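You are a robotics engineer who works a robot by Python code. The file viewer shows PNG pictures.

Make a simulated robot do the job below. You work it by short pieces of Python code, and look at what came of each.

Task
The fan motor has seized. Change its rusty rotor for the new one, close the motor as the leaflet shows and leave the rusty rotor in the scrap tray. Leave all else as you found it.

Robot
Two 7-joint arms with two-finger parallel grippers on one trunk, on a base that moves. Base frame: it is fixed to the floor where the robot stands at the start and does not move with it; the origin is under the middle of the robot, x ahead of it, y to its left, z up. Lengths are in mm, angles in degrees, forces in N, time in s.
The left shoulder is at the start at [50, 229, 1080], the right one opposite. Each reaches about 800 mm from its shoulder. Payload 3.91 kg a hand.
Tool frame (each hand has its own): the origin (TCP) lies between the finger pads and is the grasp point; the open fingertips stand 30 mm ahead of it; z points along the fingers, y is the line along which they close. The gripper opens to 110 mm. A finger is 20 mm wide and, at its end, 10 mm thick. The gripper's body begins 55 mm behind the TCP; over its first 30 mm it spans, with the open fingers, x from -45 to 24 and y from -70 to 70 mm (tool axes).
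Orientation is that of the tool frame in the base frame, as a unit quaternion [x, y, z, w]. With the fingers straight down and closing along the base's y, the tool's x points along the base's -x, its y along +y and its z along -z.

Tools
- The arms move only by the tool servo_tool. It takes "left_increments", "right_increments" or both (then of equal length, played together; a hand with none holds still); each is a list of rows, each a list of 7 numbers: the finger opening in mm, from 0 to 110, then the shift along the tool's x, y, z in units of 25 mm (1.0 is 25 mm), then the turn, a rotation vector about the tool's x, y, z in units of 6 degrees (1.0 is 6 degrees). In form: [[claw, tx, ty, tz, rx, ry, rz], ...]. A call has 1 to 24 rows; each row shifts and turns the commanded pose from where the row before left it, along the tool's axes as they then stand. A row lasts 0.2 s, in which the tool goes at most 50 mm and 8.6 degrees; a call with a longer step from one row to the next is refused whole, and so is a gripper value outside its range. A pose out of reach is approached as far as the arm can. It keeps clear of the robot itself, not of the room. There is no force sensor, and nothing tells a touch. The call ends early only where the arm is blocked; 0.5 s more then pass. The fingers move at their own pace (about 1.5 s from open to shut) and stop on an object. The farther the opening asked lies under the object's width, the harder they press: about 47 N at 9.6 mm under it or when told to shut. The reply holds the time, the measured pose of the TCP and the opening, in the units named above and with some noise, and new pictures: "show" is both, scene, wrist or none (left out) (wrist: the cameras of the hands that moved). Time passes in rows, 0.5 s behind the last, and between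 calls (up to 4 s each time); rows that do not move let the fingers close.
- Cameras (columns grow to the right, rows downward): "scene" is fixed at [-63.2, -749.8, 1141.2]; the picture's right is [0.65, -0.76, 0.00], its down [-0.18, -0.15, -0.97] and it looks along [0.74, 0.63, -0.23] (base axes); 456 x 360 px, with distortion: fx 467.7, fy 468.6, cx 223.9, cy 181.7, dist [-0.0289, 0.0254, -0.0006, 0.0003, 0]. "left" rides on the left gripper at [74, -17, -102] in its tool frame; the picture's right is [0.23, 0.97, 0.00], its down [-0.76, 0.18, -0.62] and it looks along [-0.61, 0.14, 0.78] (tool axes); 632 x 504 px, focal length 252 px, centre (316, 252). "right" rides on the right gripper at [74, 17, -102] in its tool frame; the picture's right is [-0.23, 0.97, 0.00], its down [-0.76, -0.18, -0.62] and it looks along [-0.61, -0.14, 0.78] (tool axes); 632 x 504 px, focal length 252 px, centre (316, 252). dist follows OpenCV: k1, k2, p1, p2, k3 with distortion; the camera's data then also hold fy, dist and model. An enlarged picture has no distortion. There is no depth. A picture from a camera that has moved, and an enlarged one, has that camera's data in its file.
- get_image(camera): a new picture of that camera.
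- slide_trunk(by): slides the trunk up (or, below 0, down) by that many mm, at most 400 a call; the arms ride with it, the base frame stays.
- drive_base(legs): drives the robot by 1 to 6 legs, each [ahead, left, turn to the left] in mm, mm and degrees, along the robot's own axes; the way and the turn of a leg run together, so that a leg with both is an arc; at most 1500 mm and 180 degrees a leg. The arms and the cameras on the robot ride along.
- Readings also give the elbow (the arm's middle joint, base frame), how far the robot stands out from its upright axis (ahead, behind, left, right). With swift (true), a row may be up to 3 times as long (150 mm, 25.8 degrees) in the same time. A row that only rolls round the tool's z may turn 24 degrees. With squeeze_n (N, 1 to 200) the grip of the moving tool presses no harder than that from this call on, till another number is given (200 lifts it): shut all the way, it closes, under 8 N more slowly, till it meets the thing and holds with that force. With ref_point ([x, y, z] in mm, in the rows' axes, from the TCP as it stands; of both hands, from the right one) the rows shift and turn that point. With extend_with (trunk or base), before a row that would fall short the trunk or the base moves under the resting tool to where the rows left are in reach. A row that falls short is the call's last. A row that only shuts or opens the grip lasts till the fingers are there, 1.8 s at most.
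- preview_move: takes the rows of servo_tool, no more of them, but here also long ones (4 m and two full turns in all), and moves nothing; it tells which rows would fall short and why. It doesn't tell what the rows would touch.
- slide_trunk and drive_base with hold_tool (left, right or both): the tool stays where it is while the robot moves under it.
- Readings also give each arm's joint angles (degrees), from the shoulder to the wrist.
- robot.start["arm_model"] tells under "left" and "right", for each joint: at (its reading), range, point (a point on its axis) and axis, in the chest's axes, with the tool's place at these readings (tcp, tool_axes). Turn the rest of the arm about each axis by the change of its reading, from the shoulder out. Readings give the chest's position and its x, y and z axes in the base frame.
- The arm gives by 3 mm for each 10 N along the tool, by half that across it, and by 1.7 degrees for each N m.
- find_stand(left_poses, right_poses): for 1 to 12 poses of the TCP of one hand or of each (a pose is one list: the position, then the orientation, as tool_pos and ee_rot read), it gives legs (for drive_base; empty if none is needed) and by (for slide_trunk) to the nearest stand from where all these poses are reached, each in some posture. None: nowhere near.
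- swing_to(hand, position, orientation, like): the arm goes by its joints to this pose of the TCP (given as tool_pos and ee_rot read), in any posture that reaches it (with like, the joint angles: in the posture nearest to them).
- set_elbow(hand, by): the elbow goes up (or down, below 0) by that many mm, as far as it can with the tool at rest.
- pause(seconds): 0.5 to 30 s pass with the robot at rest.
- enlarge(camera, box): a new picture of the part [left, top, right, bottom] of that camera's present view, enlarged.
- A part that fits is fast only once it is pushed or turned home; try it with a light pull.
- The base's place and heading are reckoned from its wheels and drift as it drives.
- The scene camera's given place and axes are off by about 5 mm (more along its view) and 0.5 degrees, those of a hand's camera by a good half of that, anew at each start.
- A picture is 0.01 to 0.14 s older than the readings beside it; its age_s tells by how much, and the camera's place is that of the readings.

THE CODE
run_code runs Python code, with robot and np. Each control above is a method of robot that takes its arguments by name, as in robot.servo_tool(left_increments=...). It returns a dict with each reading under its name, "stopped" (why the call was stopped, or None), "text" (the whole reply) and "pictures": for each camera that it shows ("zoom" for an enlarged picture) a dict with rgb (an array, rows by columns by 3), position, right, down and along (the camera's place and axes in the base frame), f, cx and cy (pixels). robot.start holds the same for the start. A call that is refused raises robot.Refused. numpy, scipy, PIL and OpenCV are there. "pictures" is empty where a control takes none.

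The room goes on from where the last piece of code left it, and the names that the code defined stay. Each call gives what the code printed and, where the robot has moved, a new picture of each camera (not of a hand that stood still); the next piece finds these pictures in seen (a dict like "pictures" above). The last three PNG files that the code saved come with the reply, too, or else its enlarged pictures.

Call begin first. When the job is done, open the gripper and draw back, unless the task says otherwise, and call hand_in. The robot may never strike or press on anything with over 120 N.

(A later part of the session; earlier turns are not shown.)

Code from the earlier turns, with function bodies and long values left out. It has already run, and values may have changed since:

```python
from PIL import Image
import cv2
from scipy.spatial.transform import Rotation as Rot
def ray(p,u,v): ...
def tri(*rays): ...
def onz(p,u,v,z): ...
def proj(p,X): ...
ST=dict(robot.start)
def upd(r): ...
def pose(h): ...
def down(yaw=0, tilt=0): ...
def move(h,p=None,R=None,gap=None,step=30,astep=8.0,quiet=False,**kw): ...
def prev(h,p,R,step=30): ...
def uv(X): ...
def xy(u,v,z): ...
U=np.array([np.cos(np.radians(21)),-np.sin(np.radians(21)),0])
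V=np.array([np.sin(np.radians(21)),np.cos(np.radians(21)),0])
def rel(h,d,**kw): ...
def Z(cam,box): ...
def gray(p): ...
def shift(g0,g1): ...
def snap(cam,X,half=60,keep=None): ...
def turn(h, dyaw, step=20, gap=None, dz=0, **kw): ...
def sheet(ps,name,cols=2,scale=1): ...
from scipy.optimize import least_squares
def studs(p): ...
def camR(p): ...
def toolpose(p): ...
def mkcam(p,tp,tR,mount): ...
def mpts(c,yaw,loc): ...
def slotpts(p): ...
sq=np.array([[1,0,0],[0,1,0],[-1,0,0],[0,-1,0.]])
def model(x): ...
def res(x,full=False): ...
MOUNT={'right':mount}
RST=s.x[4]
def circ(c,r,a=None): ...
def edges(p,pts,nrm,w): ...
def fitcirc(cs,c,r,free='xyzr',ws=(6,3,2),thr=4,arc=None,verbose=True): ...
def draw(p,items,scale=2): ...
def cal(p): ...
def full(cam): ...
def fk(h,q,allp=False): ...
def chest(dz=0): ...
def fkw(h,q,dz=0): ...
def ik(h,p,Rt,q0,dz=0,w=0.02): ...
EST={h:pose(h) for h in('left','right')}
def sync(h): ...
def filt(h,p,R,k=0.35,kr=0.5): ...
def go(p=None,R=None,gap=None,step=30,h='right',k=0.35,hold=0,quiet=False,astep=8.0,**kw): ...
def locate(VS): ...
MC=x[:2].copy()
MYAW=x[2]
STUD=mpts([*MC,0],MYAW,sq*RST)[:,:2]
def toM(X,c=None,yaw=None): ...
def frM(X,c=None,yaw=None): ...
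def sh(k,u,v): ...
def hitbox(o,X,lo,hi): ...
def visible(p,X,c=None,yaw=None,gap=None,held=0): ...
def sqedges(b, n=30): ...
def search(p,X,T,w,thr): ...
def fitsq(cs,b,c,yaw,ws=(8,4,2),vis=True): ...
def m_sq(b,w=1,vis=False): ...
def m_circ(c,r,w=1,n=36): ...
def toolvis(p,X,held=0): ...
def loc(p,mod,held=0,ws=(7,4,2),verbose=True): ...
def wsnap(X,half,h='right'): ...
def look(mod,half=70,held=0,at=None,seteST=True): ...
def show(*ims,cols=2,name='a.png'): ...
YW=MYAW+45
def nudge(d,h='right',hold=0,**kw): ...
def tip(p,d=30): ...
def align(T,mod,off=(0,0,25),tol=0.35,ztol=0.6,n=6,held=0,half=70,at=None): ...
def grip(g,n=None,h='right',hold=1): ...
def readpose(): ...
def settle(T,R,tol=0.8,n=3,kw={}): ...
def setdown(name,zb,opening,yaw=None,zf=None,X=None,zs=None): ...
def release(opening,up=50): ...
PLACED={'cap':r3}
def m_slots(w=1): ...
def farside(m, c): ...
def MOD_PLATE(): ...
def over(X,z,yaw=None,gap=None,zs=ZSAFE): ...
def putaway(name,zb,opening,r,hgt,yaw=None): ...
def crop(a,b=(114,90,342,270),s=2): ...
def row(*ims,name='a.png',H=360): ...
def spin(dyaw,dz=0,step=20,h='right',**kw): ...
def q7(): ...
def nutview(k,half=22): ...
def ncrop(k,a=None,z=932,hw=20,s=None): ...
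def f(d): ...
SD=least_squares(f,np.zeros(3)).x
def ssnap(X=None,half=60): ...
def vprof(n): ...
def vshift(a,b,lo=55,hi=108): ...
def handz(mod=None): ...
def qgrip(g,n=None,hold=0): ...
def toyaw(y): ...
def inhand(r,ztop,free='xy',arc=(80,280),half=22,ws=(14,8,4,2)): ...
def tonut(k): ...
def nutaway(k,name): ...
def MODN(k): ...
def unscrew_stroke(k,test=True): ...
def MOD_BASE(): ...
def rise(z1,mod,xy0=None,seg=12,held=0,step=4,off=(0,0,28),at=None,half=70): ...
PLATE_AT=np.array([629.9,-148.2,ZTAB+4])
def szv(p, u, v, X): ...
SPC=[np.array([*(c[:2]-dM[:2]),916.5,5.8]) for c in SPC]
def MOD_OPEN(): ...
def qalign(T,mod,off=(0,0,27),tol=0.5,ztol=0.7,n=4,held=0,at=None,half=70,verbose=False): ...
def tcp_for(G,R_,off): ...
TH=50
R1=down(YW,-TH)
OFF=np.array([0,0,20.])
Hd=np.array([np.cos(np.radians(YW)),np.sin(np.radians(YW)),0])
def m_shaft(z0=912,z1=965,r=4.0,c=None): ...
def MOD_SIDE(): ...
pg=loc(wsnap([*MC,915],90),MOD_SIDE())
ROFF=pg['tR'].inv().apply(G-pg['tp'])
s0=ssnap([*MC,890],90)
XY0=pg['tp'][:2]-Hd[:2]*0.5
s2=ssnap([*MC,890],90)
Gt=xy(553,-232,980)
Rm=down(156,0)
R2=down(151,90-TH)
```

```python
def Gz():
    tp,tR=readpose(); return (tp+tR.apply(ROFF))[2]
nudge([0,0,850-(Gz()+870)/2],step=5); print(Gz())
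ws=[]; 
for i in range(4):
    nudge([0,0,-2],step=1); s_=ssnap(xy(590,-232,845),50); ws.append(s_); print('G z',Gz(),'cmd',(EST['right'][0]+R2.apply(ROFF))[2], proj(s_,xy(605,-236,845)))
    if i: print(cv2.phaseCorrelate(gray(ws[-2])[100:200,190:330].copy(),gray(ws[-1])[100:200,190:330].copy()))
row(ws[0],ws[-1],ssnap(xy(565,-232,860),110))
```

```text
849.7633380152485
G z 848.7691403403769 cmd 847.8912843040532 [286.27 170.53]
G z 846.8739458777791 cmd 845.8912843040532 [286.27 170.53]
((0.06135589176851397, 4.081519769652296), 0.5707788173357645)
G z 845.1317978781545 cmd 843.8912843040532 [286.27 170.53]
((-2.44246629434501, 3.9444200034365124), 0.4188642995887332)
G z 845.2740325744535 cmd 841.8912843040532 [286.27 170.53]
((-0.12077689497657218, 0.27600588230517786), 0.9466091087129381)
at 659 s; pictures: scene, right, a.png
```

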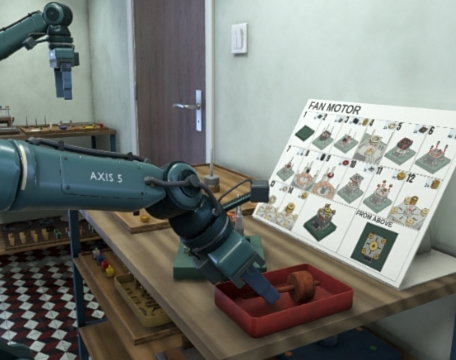

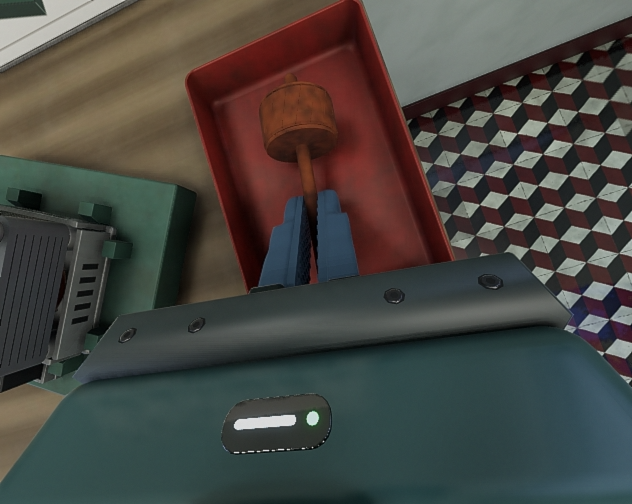

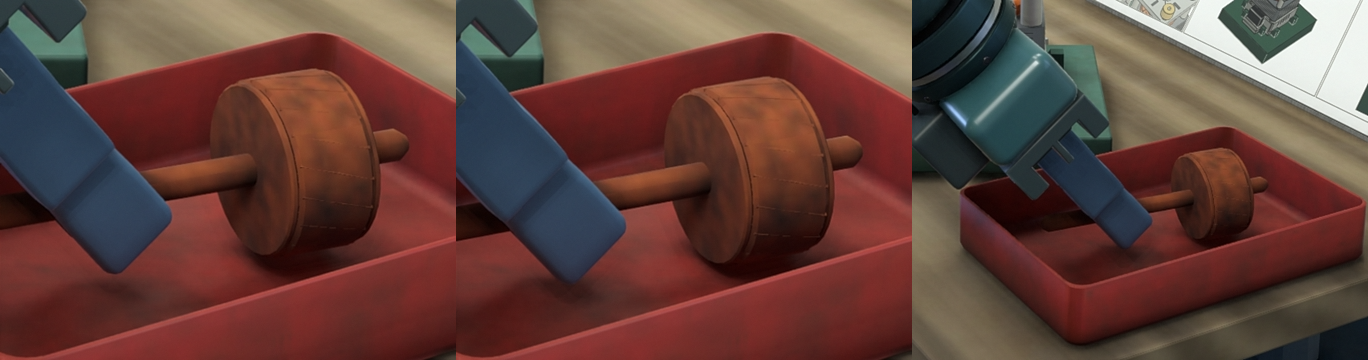

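```python
nudge([0,0,2.2],step=1.5)
grip(16,hold=2); grip(34,hold=3)
a=ssnap(xy(575,-232,845),80)
nudge([0,0,25],step=6)
nudge([0,0,60],step=15)
upd(robot.pause(seconds=2))
row(a,ssnap(xy(575,-232,845),80))
```

```text
gap 16.1 pos [ 424.1 -405.1  859.1]
gap 33.8 pos [ 424.1 -405.1  859.1]
at 667 s; pictures: scene, right, a.png
```

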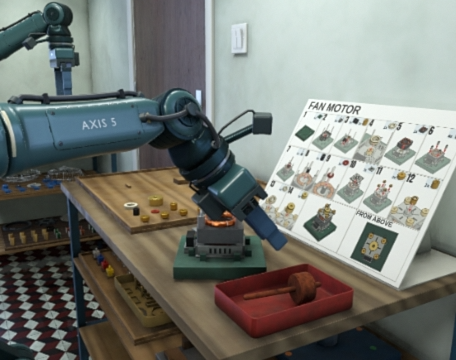

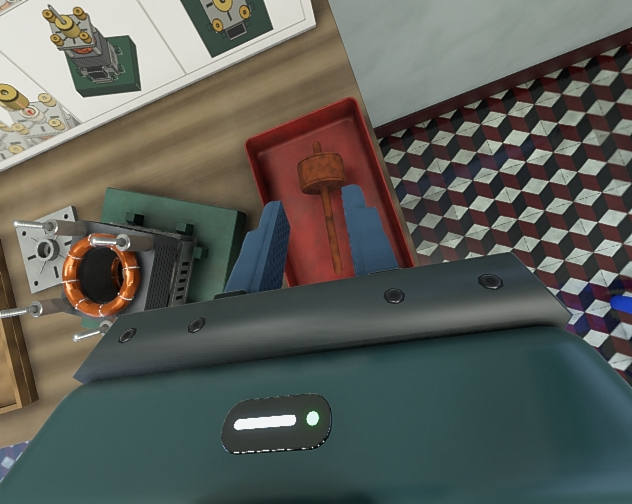

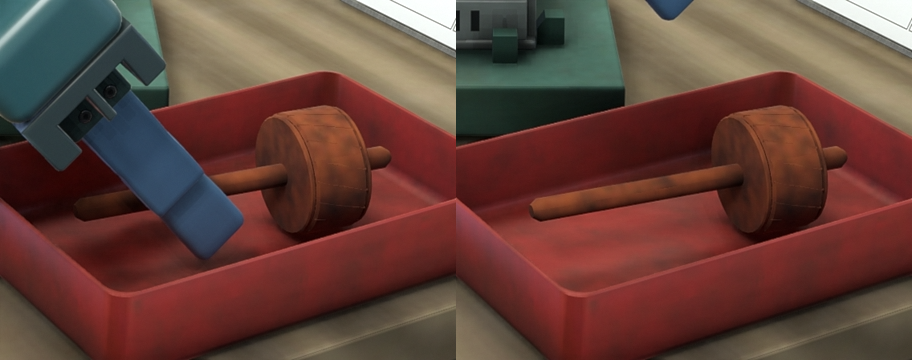

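```python
go(xy(553,-229,1030),down(145),step=15,astep=5)
go(xy(553,-180,1040),down(YW),step=15)
Rv=down(YW)
Pv=np.array([*MC,985])-Rv.apply([MOUNT['right'][0][0]-8,MOUNT['right'][0][1],0])
go([Pv[0],Pv[1],1040],Rv,gap=60); go(Pv,Rv,step=15,hold=1)
pw=loc(wsnap([*MC,860],110),MOD_OPEN())
z=snap('right',[*MC,870],36); q=mkcam(z,pw['tp'],pw['tR'],MOUNT['right'])
im=q['rgb'].astype(float); q['rgb']=(255*(im/255)**0.7).astype(np.uint8)
Image.fromarray(draw(q,[[*MC,868,4.5],[*MC,894,21.8]],2)).save('a.png'); INS=q
```

```text
go [ 434.2  -411.97 1030.  ] err [-0.6   0.57  0.9 ] rot [ 0.14  0.07 -0.02] gap 33.8 q7 -158.7
go [ 451.76 -366.22 1040.  ] err [0.54 1.82 1.1 ] rot [-0.15  0.07  0.06] gap 33.8 q7 -44.1
go [ 575.54 -226.13 1040.  ] err [0.96 0.33 1.3 ] rot [ 0.08 -0.22  0.06] gap 59.8 q7 -25.4
go [ 575.54 -226.13  985.  ] err [-0.24 -1.37  0.2 ] rot [ 0.08 -0.22  0.06] gap 59.8 q7 -24.2
loc tp [ 575.11 -227.12  985.87] vs reading [-0.6   0.38  0.53] inl 72 / 90 tilt [ 0.01 -0.21]
at 676 s; pictures: scene, right, a.png
```

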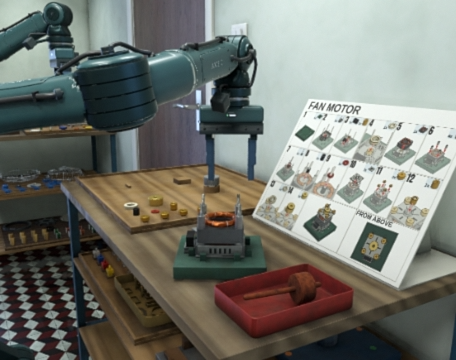

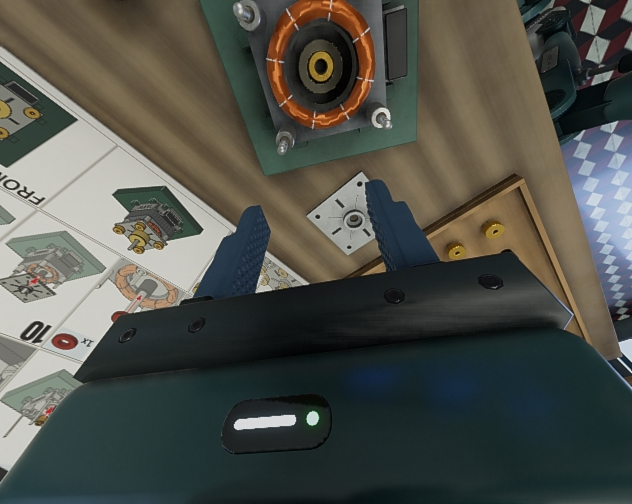

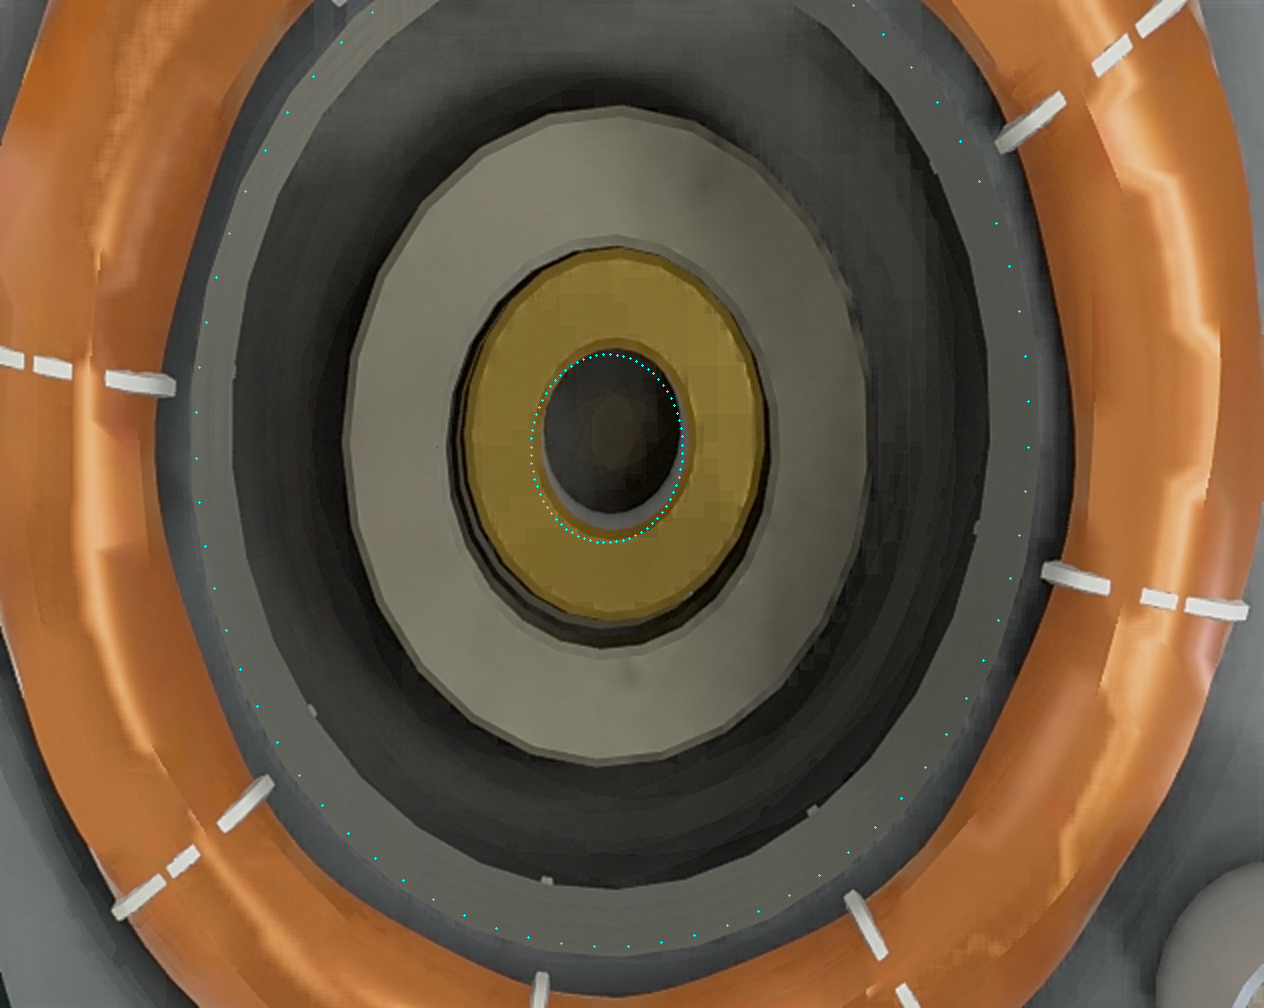

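```python
go([Pv[0],Pv[1],1060],Rv,gap=26)
go(xy(600,-20,1060),down(-21))
print(ST['stands out'])
XYH0=np.array(ST['robot x, y, heading'])
r=upd(robot.drive_base(legs=[[0,300,0]])); sync('right'); sync('left'); print(ST['robot x, y, heading'],uv(pose('right')[0]))
NR=np.array([848,69,0.])
R3=down(-21,-28)
prev('right',tcp_for(NR+[0,0,925],R3,OFF),R3)
```

```text
go [ 575.54 -226.13 1060.  ] err [ 0.56 -0.47  2.  ] rot [ 0.08 -0.22  0.06] gap 26.0 q7 -26.5
go [ 552.98 -233.69 1060.  ] err [ 1.12 -0.61 -0.9 ] rot [-0.16  0.38 -0.32] gap 26.0 q7 35.7
[566.0, 295.0, 580.0, 489.0]
[281.8, 492.5, -21.0] [ 603.77  282.75 1059.5 ]
every row is in reach
at 682 s; pictures: scene, right, left
```

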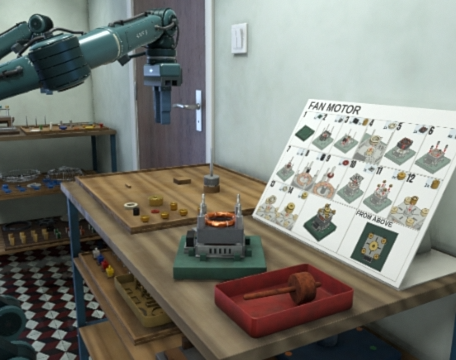

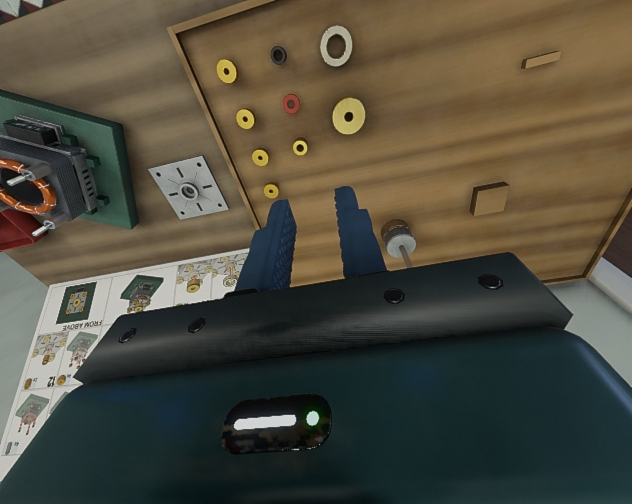

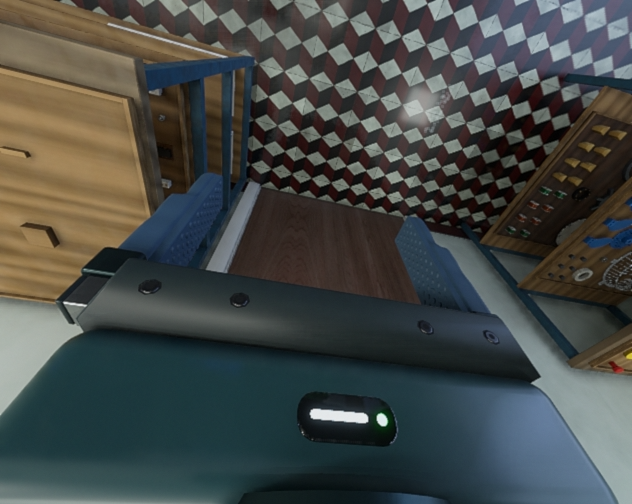

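```python
NV=[wsnap(NR+[0,0,870],50)]
go(tcp_for(NR+[0,0,1010]-U*40,R3,OFF),R3,astep=5,hold=1); NV.append(wsnap(NR+[0,0,890],80))
go(tcp_for(NR+[0,0,1000]-U*50+V*60,R3,OFF),R3,hold=1); NV.append(wsnap(NR+[0,0,890],80))
go(tcp_for(NR+[0,0,950]-U*50,R3,OFF),R3,hold=1); NV.append(wsnap(NR+[0,0,890],70))
show(*NV)
```

```text
go [ 801.89   86.7  1027.66] err [ 2.81  1.8  -1.56] rot [-0.35  0.3   0.24] gap 26.0 q7 43.1
go [ 814.06  146.3  1017.66] err [ 2.34  0.2  -1.06] rot [ 0.03 -0.25  0.24] gap 26.0 q7 51.3
go [792.56  90.28 967.66] err [-0.26  0.52  1.34] rot [ 0.18 -0.19 -0.33] gap 26.0 q7 49.1
at 686 s; pictures: scene, right, a.png
```

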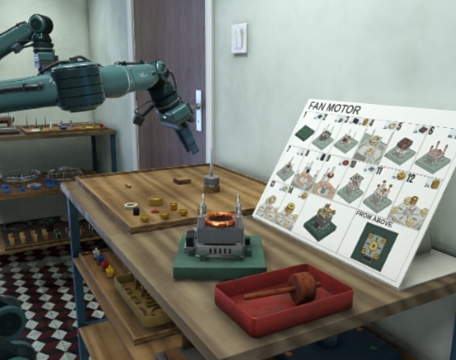

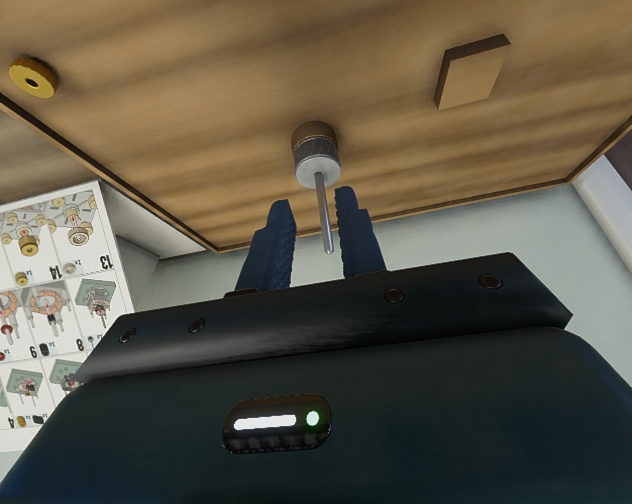

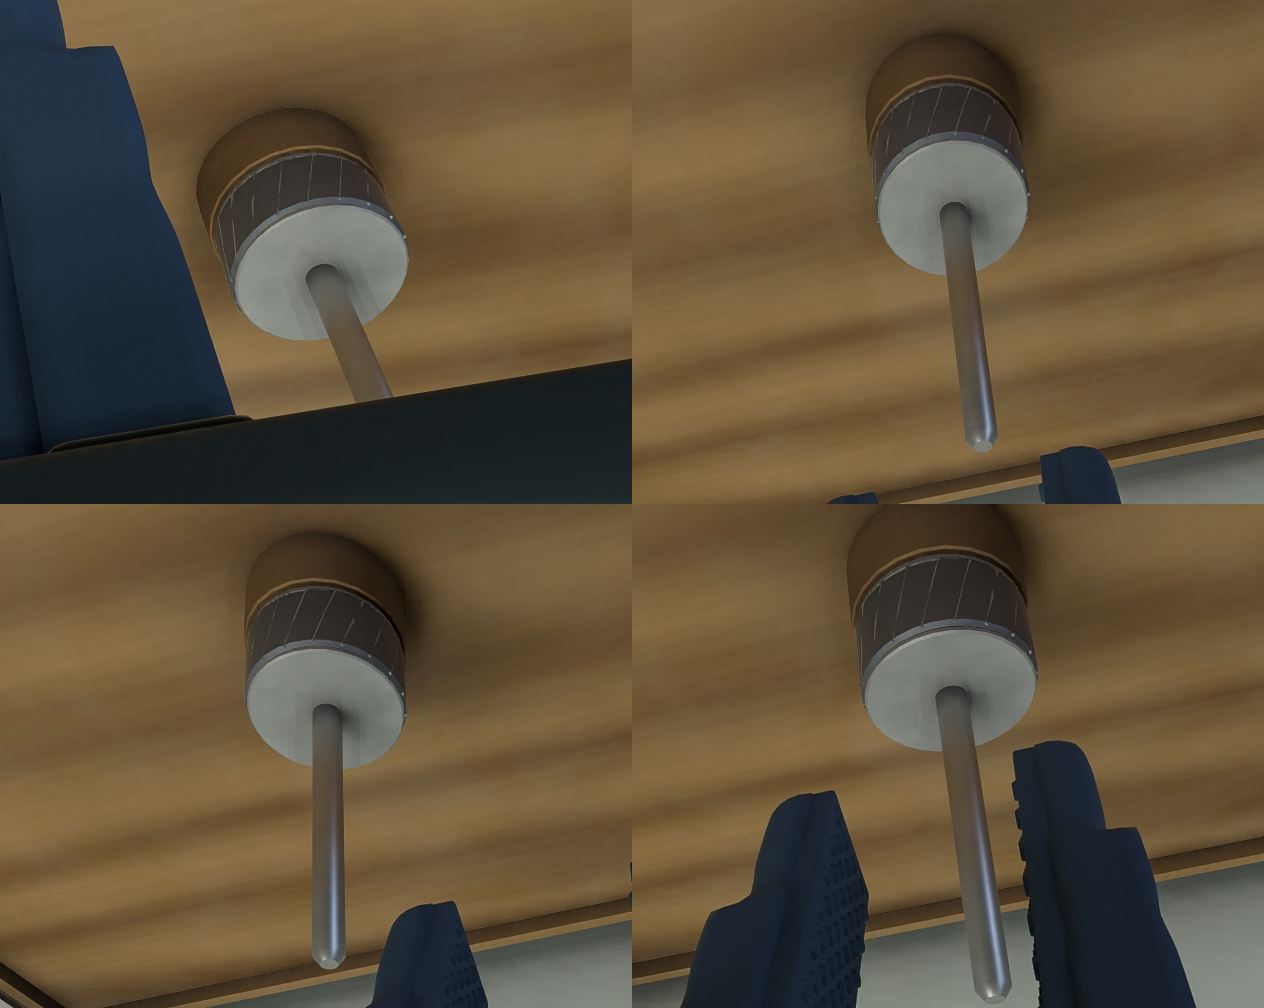

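```python
Xt,e=tri(ray(NV[1],983-632,446),ray(NV[2],329,963-504),ray(NV[3],994-632,999-504)); print('tip',Xt,e)
Xb,e=tri(ray(NV[0],323,273),ray(NV[1],954-632,209),ray(NV[2],327,712-504),ray(NV[3],951-632,693-504)); print('base',Xb,e)
nb=fitcirc(NV,Xb,20,ws=(6,4,2))
for p in NV: fitcirc([p],nb[:3],nb[3],free='xy',ws=(6,3,2))
print(onz(NV[3],994-632,999-504,nb[2]+79))
show(draw(NV[3],[nb,[*nb[:2],nb[2]+79]],1),draw(NV[2],[nb,[*nb[:2],nb[2]+79]],1))
```

```text
tip [855.43  67.31 950.84] [0.72, 0.53, 0.58]
base [854.72  68.02 872.67] [0.75, 0.79, 0.62, 0.9]
circle [855.09  67.36 873.09  20.29] n 236 inl 0.57
circle [855.46  67.24 873.09  20.29] n 67 inl 0.99
circle [855.03  68.17 873.09  20.29] n 68 inl 0.97
circle [855.01  67.28 873.09  20.29] n 67 inl 0.93
circle [853.54  68.   873.09  20.29] n 68 inl 0.85
[851.63  68.81 952.09]
at 686 s; pictures: a.png
```

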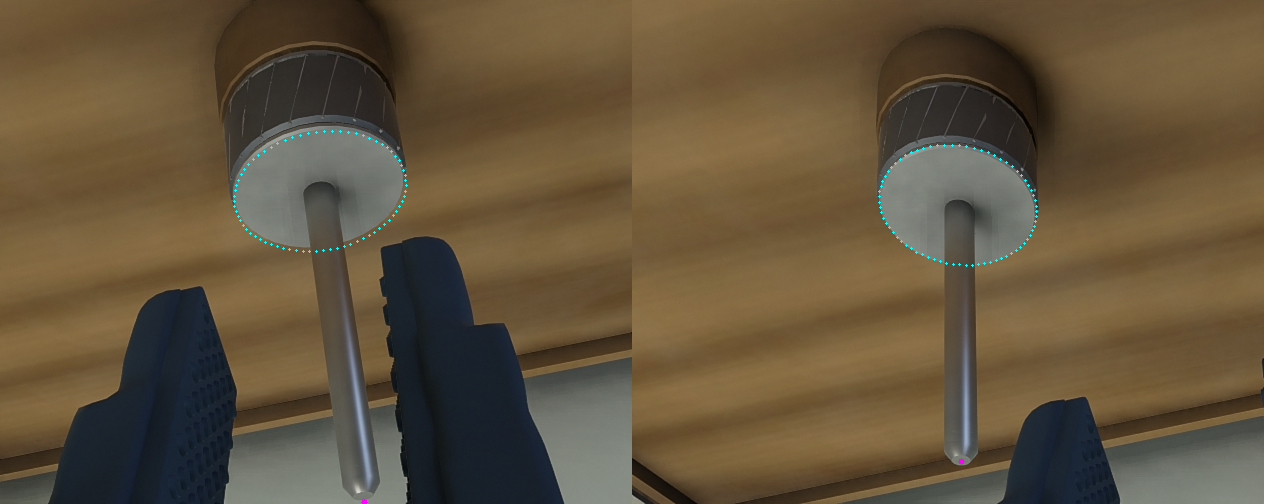

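```python
NR=np.array([855.0,67.5,0]); GN=NR+[0,0,925]
def MOD_NR(): return [m_circ([*NR[:2],873.1],20.29,n=60),m_shaft(885,940,4.0,NR[:2])]
def nalign(T,tol=0.5,n=5):
    for i in range(n):
        p=loc(wsnap(NR+[0,0,895],60),MOD_NR(),ws=(10,6,3,2),verbose=False)
        e=np.array(T)-(p['tp']+p['tR'].apply(OFF)); EST['right']=(p['tp'],EST['right'][1]); print(' e uv',uv(e),p['inl'])
        if abs(e@V)<tol and abs(e@U)<1.2 and abs(e[2])<1.5 or i==n-1: break
        nudge(0.7*e)
    return p
prev('right',tcp_for(GN,R3,OFF),R3)
go(tcp_for(GN-U*22+[0,0,10],R3,OFF),R3,step=10,hold=1)
p=nalign(GN-U*22+[0,0,10],tol=1)
go(tcp_for(GN,R3,OFF),R3,step=6,k=0)
p=nalign(GN)
print((p['tR']*R3.inv()).as_rotvec(degrees=True),ST['right_joint angles'])
row(draw(p,[m[0] for m in MOD_NR()],1),ssnap(NR+[0,0,895],70),H=420)
```

```text
every row is in reach
go [825.7   78.75 952.66] err [-1.4   0.65  1.14] rot [ 0.06  0.09 -0.13] gap 26.0 q7 43.4
 e uv [ 0.76 -0.15 -1.61] 71
 e uv [-0.9  -0.39 -0.88] 57
go [846.23  70.86 942.66] err [-0.43 -0.36 -1.56] rot [ 0.06  0.09 -0.13] gap 26.0 q7 39.3
 e uv [0.59 0.27 0.47] 62
[ 0.08  0.11 -0.13] [94.5, 27.0, -93.3, 63.0, 77.0, -68.5, 39.3]
at 689 s; pictures: scene, right, a.png
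```

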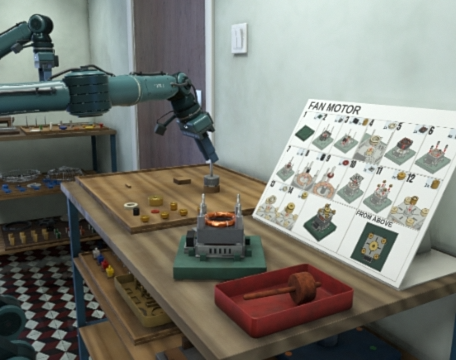

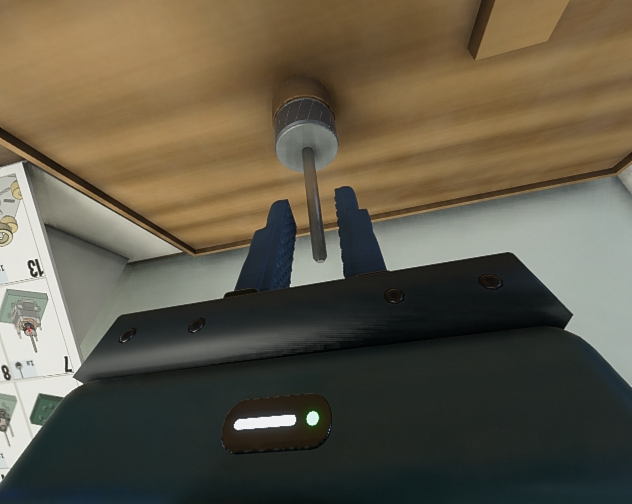

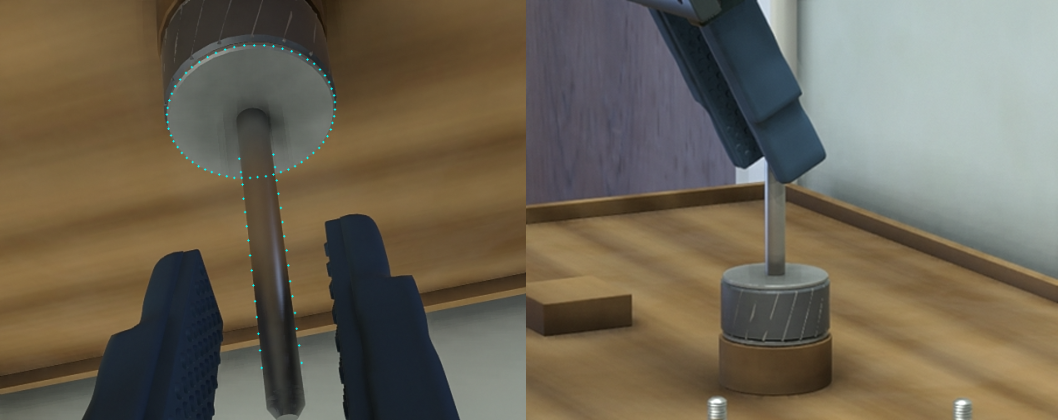

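```python
s0=ssnap(NR+[0,0,870],70)
grip(0,47,hold=3)
pg=loc(wsnap(NR+[0,0,895],60),MOD_NR(),ws=(10,6,3,2)); EST['right']=(pg['tp'],EST['right'][1])
RTOP=pg['tR'].inv().apply(NR+[0,0,873.1]-pg['tp']); RAX=pg['tR'].inv().apply([0,0,1]); print(RTOP,RAX)
nudge([0,0,8],step=2); s1=ssnap(NR+[0,0,870],70)
for i in range(3):
    tp,tR=readpose(); e=pg['tp'][:2]-tp[:2]; print(tp,e); nudge([*(0.4*e),8],step=3)
s2=ssnap(NR+[0,0,870],70)
row(s0,s1,s2)
```

```text
gap 6.9 pos [845.8  70.8 941.1]
loc tp [845.67  70.99 942.16] vs reading [-0.01 -0.03  0.74] inl 57 / 68 tilt [-10.02 -26.  ]
[23.48  0.08 65.7 ] [-0.47  0.   -0.88]
[846.1   70.23 949.38] [-0.42  0.76]
[844.53  70.72 957.95] [1.15 0.27]
[846.56  70.45 965.74] [-0.88  0.54]
at 694 s; pictures: scene, right, a.png
```

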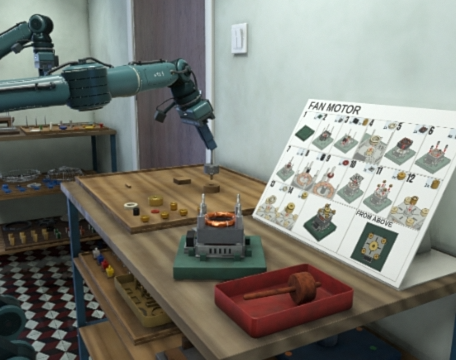

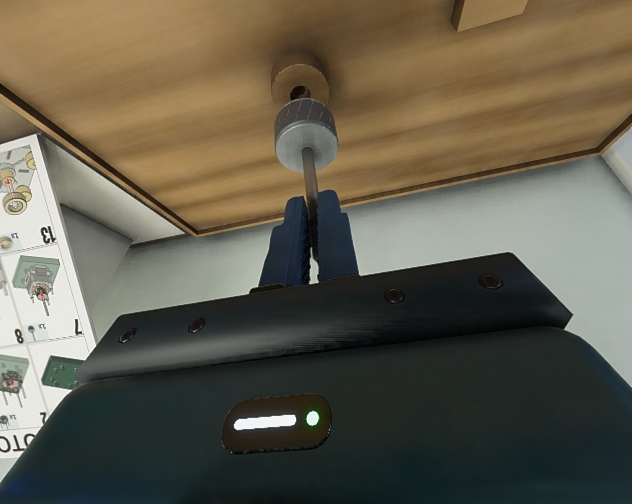

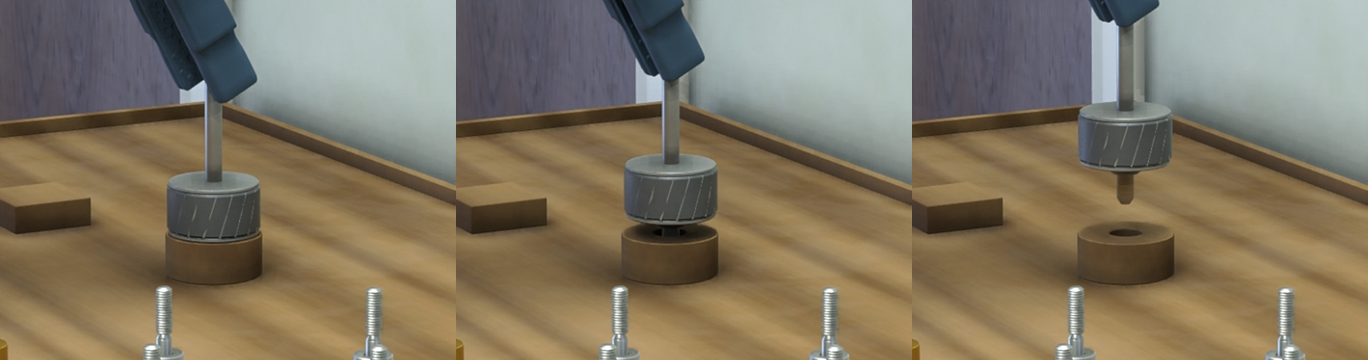

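```python
p_=EST['right'][0]
go(p_+[0,0,70],R3,step=15)
go(tcp_for(xy(620,300,1020),R3,RTOP),R3,step=20)
r=upd(robot.drive_base(legs=[[0,-300,0]])); sync('right'); sync('left'); print(ST['robot x, y, heading'],XYH0,uv(pose('right')[0]))
R4=down(YW,-28)
T_=tcp_for([*MC,1010],R4,RTOP); prev('right',T_,R4)
go(T_,R4,step=15,astep=6,hold=1)
pw=wsnap([*MC,880],110)
row(draw(pw,[m[0] for m in MOD_OPEN()],1),ssnap([*MC,950],90),H=480)
```

```text
go [ 845.61   71.62 1044.16] err [-0.81 -0.02 -2.06] rot [ 0.06  0.23 -0.01] gap 6.9 q7 33.8
go [ 676.86   61.44 1089.03] err [ 0.44 -1.74  1.27] rot [ 0.16  0.18 -0.  ] gap 6.9 q7 46.4
[173.0, 219.3, -21.4] [171.1 215.6 -21. ] [ 607.82   -5.44 1090.6 ]
every row is in reach
go [ 508.33 -259.74 1079.03] err [-0.03  0.04  0.67] rot [ 0.12  0.39 -0.36] gap 6.9 q7 -30.2
at 704 s; pictures: scene, right, left, a.png
```

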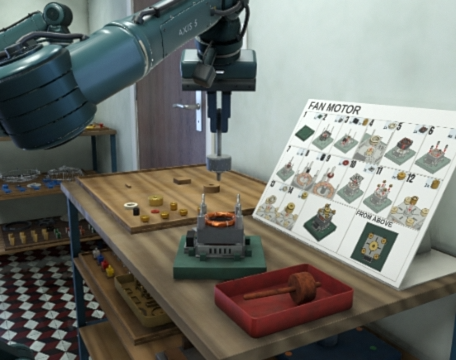

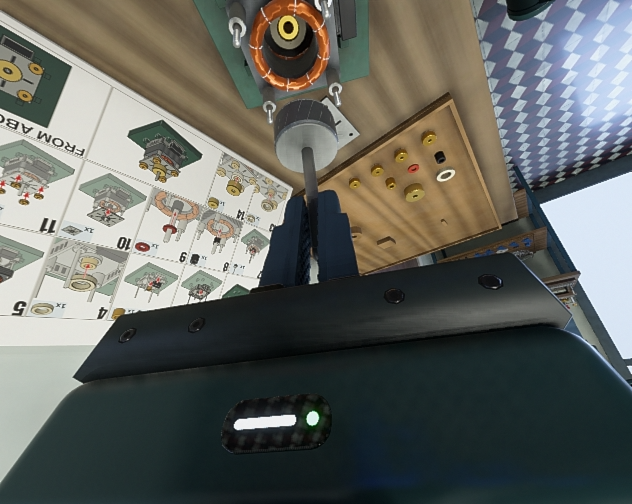

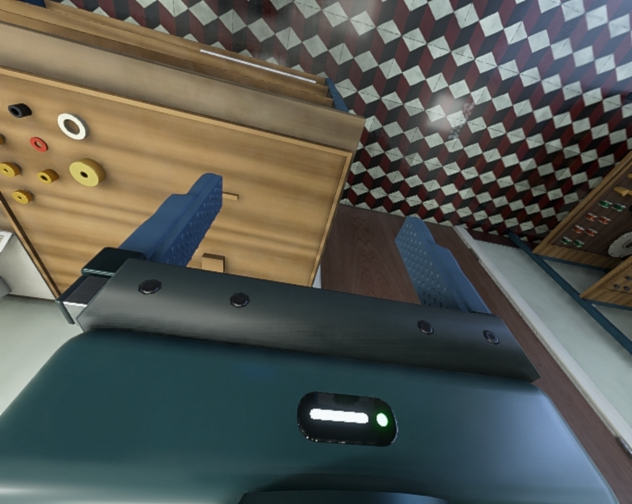

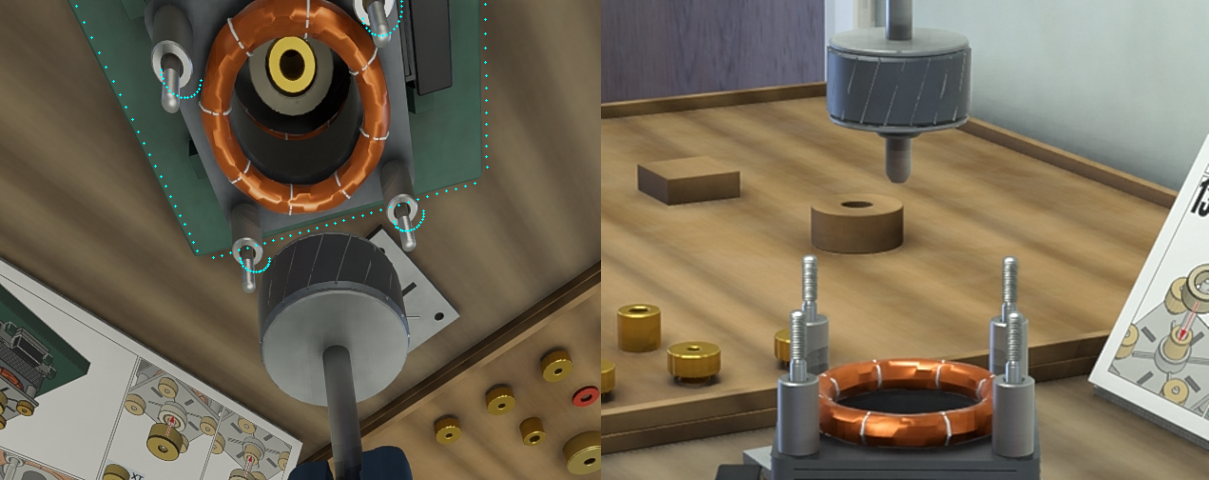

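```python
def MOD_OPEN2(): return MOD_BASE()+[m_circ(c[:3],c[3],n=32) for c in SPC]
RV=[]
for yw in (YW,YW-70,YW+60,YW):
    Rr=down(yw,-28); go(tcp_for([*MC,1000],Rr,RTOP),Rr,step=15,astep=7,hold=2,quiet=True)
    RV.append(wsnap([*MC,885],105))
def rigid(X,x,c): return Rot.from_euler('z',x[2],degrees=True).apply(np.array(X,float)-[*c,0])+[c[0]+x[0],c[1]+x[1],0]
def refit(RV,mod,x0,ws=(12,8,5,3,2)):
    x=np.array(x0,float)
    for w in ws:
        E=[]
        for p in RV:
            for X,T,wt,vis in mod:
                q,n,ok=search(p,rigid(X,x,MC),T,w,2.5); ok&=toolvis(p,X)
                if vis: ok&=visible(p,X)
                E.append((p,X[ok],q[ok],n[ok]))
        f=lambda x: np.concatenate([((proj(p,rigid(X,x,MC))-q)*n).sum(1) for p,X,q,n in E if len(X)])
        s=least_squares(f,x,loss='cauchy',f_scale=1.0); x=s.x
    print(x,len(s.fun),(np.abs(s.fun)<1).mean()); return x
for p in RV: refit([p],MOD_OPEN2(),[1,-3,0])
xr=refit(RV,MOD_OPEN2(),[1,-3,0])
show(*[draw(p,[rigid(m[0],xr,MC) for m in MOD_OPEN2()],1) for p in RV[1:3]])
```

```text
[ 0.72 -1.77 -0.56] 135 0.6592592592592592
[ 1.27 -4.28 -0.37] 114 0.5964912280701754
[-0.26 -3.31 -0.14] 100 0.77
[-0.55 -2.99 -0.28] 153 0.8888888888888888
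[-0.55 -2.99 -0.29] 513 0.682261208576998
at 714 s; pictures: scene, right, a.png
```

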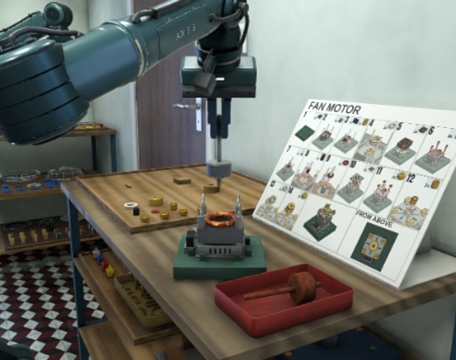

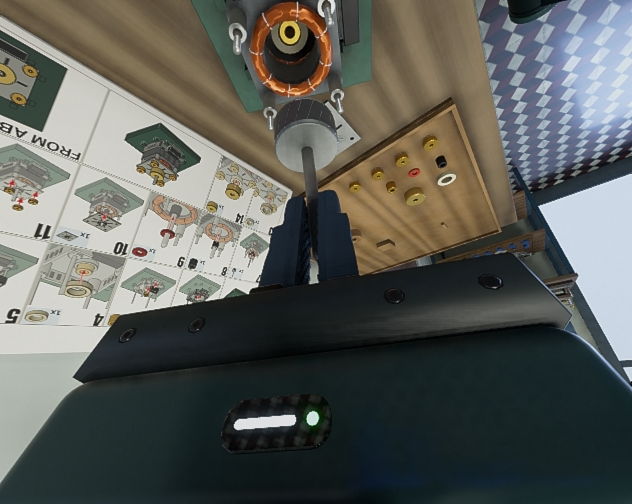

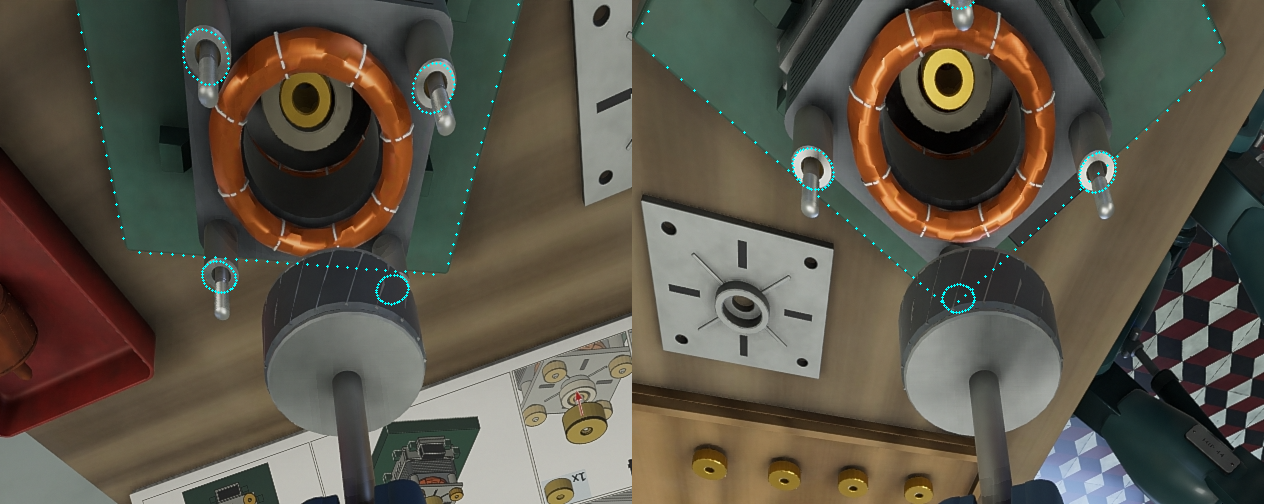

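```python
def apply_rigid(xr):
    global MC,MYAW,YW,STUD,SPC,PLATE_AT,SD
    c=MC.copy()
    SPC=[np.array([*rigid(s_[:3],xr,c),s_[3]]) for s_ in SPC]
    for k_ in PLACED: PLACED[k_]=np.array([*rigid(PLACED[k_][:3],xr,c),PLACED[k_][3]])
    PLATE_AT=rigid(PLATE_AT,xr,c); SD=SD+[xr[0],xr[1],0]
    MC=c+xr[:2]; MYAW+=xr[2]; YW=MYAW+45; STUD=mpts([*MC,0],MYAW,sq*RST)[:,:2]
apply_rigid(np.array([0.2,-3.1,-0.32])); print(MC,YW)
def sil(p,c,z0,z1,r,w=6):
    """silhouette of an upright cylinder in a picture: lateral offset (mm, to the picture's right) against z, and radius"""
    d=np.array(c[:2])-p['position'][:2]; d/=np.linalg.norm(d); n=np.array([d[1],-d[0],0])
    zs=np.linspace(z0,z1,15); out=[]
    for s_ in(1,-1):
        X=np.array([[c[0],c[1],z] for z in zs])+s_*r*n
        q=proj(p,X); q2=proj(p,X+n); sc=np.linalg.norm(q2-q,axis=1); nn=(q2-q)/sc[:,None]
        t,g=edges(p,q,nn,w); out.append(t/sc)
    mid=(out[0]+out[1])/2
    return np.median(mid), r+np.median(out[0]-out[1])/2, n
ims=[]
for yw in (YW,YW-90):
    Rr=down(yw,-28); go(tcp_for([*MC,985],Rr,RTOP),Rr,step=15,astep=7,hold=2,quiet=True)
    p=loc(wsnap([*MC,885],105),MOD_OPEN2(),verbose=False)
    top=p['tp']+p['tR'].apply(RTOP); ax=p['tR'].apply(RAX)
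    s_=ssnap([*MC,965],50)
    print('pred top',top-[*MC,0],'axis',ax.round(4).tolist(),p['inl'])
    for nm,z0,z1,r_ in (('shaft',top[2]+8,top[2]+25,4),('body',top[2]-19,top[2]-6,20.75),('stub',top[2]-38,top[2]-31,4)):
        c=top+ax*((z0+z1)/2-top[2]); o,rr,n=sil(s_,c,z0,z1,r_); print('  ',nm,'off from pred %.2f r %.2f'%(o,rr))
    print('   studs',[round(sil(s_,STUD[k],927,933,2.5,4)[0],2) for k in range(4)])
    w=wsnap(top,30); rr=fitcirc([w],w['tp']+w['tR'].apply(RTOP),20.29,free='xy',ws=(8,4,2),verbose=False); print('  top in hand',w['tR'].inv().apply(rr[:3]-w['tp']),RTOP)
    ims.append(s_)
row(*ims,draw(w,[rr],1))
```

```text
[ 516.24 -256.28] 39.60530452592166
pred top [  0.42   1.3  986.82] axis [-0.0042, -0.0009, 1.0] 115
   shaft off from pred 0.59 r 3.41
   body off from pred 0.18 r 21.28
   stub off from pred 0.07 r 4.00
   studs [np.float64(0.11), np.float64(0.04), np.float64(0.31), np.float64(0.51)]
  top in hand [23.81  0.16 65.52] [23.48  0.08 65.7 ]
pred top [  1.07  -0.54 984.7 ] axis [0.0007, 0.0044, 1.0] 114
   shaft off from pred 1.01 r 3.41
   body off from pred 0.21 r 20.96
   stub off from pred 0.39 r 3.79
   studs [np.float64(0.11), np.float64(0.04), np.float64(-0.0), np.float64(0.41)]
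  top in hand [23.94  0.16 65.46] [23.48  0.08 65.7 ]
at 718 s; pictures: scene, right, a.png
```

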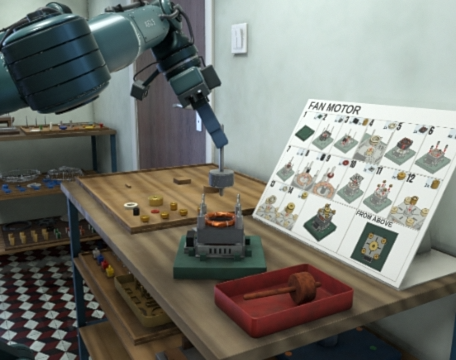

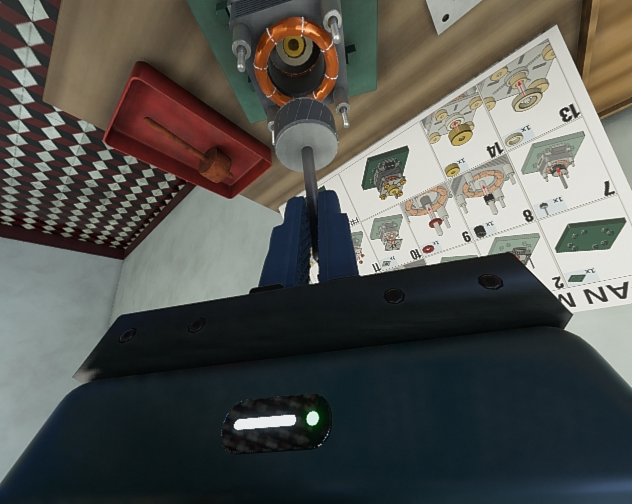

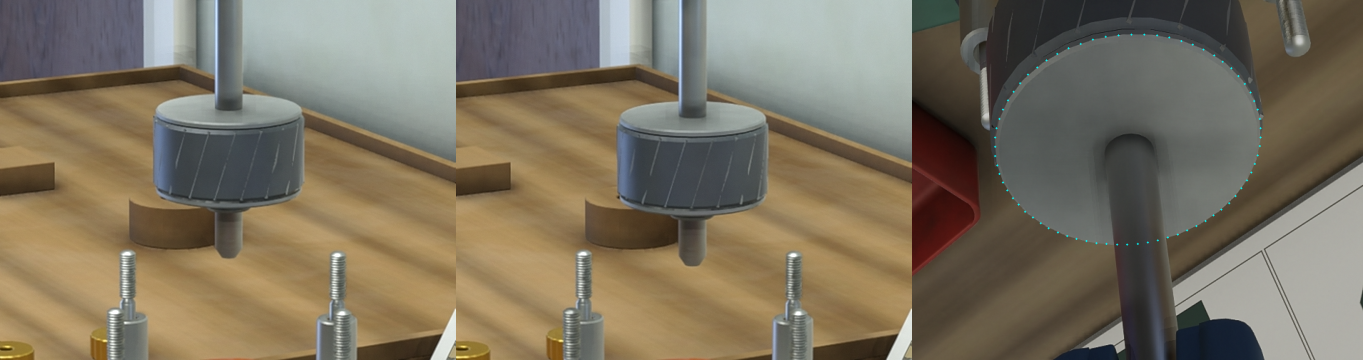

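```python
R5=down(YW-90,-28)
prev('right',tcp_for([*MC,893],R5,RTOP),R5)
RTOP=RTOP+np.array([0.2,0.05,-0.1])
RMID=RTOP-25*RAX
def ralign(ztop,tol=0.45,n=5):
    for i in range(n):
        p=loc(wsnap([*MC,890],95),MOD_OPEN2(),verbose=False); EST['right']=(p['tp'],EST['right'][1])
        top=p['tp']+p['tR'].apply(RTOP); mid=p['tp']+p['tR'].apply(RMID)
        s_=ssnap([*MC,915],50)
        e=MC-mid[:2]
        if top[2]>922:
            o,rr,nn=sil(s_,top,top[2]-14,top[2]-5,21.0,4)
            if abs(rr-21.05)<0.5 and abs(o)<1.2: e=e-nn[:2]*(o-0.2)*0.7
        else: o=rr=np.nan
        print(' top z %.1f'%top[2],'e',e,'scene off %.2f r %.2f'%(o,rr),'inl',p['inl'],'axis',p['tR'].apply(RAX)[:2].round(4).tolist())
        if np.linalg.norm(e)<tol or i==n-1: break
        nudge([*(0.7*e),0])
    return p,top,s_
def rdown(z,step=3):
    p0,R0=EST['right']; nudge([0,0,z-(p0+R0.apply(RTOP))[2]],step=step)
rdown(955,8); p,top,s_=ralign(955,tol=0.7)
rdown(935,5); p,top,s_=ralign(935)
rdown(925); p,top,s_=ralign(925)
row(s_,p,H=420)
```

```text
every row is in reach
 top z 956.2 e [-0.79  1.85] scene off 0.32 r 21.07 inl 117 axis [0.0001, 0.0065]
 top z 956.2 e [0.42 0.35] scene off 0.43 r 21.11 inl 115 axis [-0.0001, 0.0049]
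 top z 934.2 e [ 0.53 -0.44] scene off 0.32 r 21.18 inl 130 axis [-0.0001, 0.0043]
 top z 934.5 e [ 0.71 -0.52] scene off 0.29 r 21.21 inl 120 axis [-0.0, 0.0041]
 top z 934.8 e [-0.29 -0.82] scene off 0.29 r 21.18 inl 123 axis [-0.0003, 0.0055]
 top z 934.7 e [0.12 0.13] scene off 0.36 r 21.21 inl 122 axis [-0.0004, 0.0045]
 top z 924.6 e [-0.04  0.64] scene off 0.18 r 21.18 inl 120 axis [-0.0005, 0.004]
 top z 925.2 e [-0.65  0.17] scene off 0.07 r 21.07 inl 125 axis [0.0024, 0.0026]
 top z 925.4 e [-0.56 -0.32] scene off 0.14 r 21.29 inl 125 axis [0.0001, 0.0048]
 top z 924.0 e [ 3.24 -1.83] scene off -0.43 r 20.79 inl 61 axis [-0.0006, 0.0039]
 top z 925.3 e [-0.98  0.4 ] scene off 0.72 r 21.14 inl 119 axis [0.006, 0.0017]
at 726 s; pictures: scene, right, a.png
```

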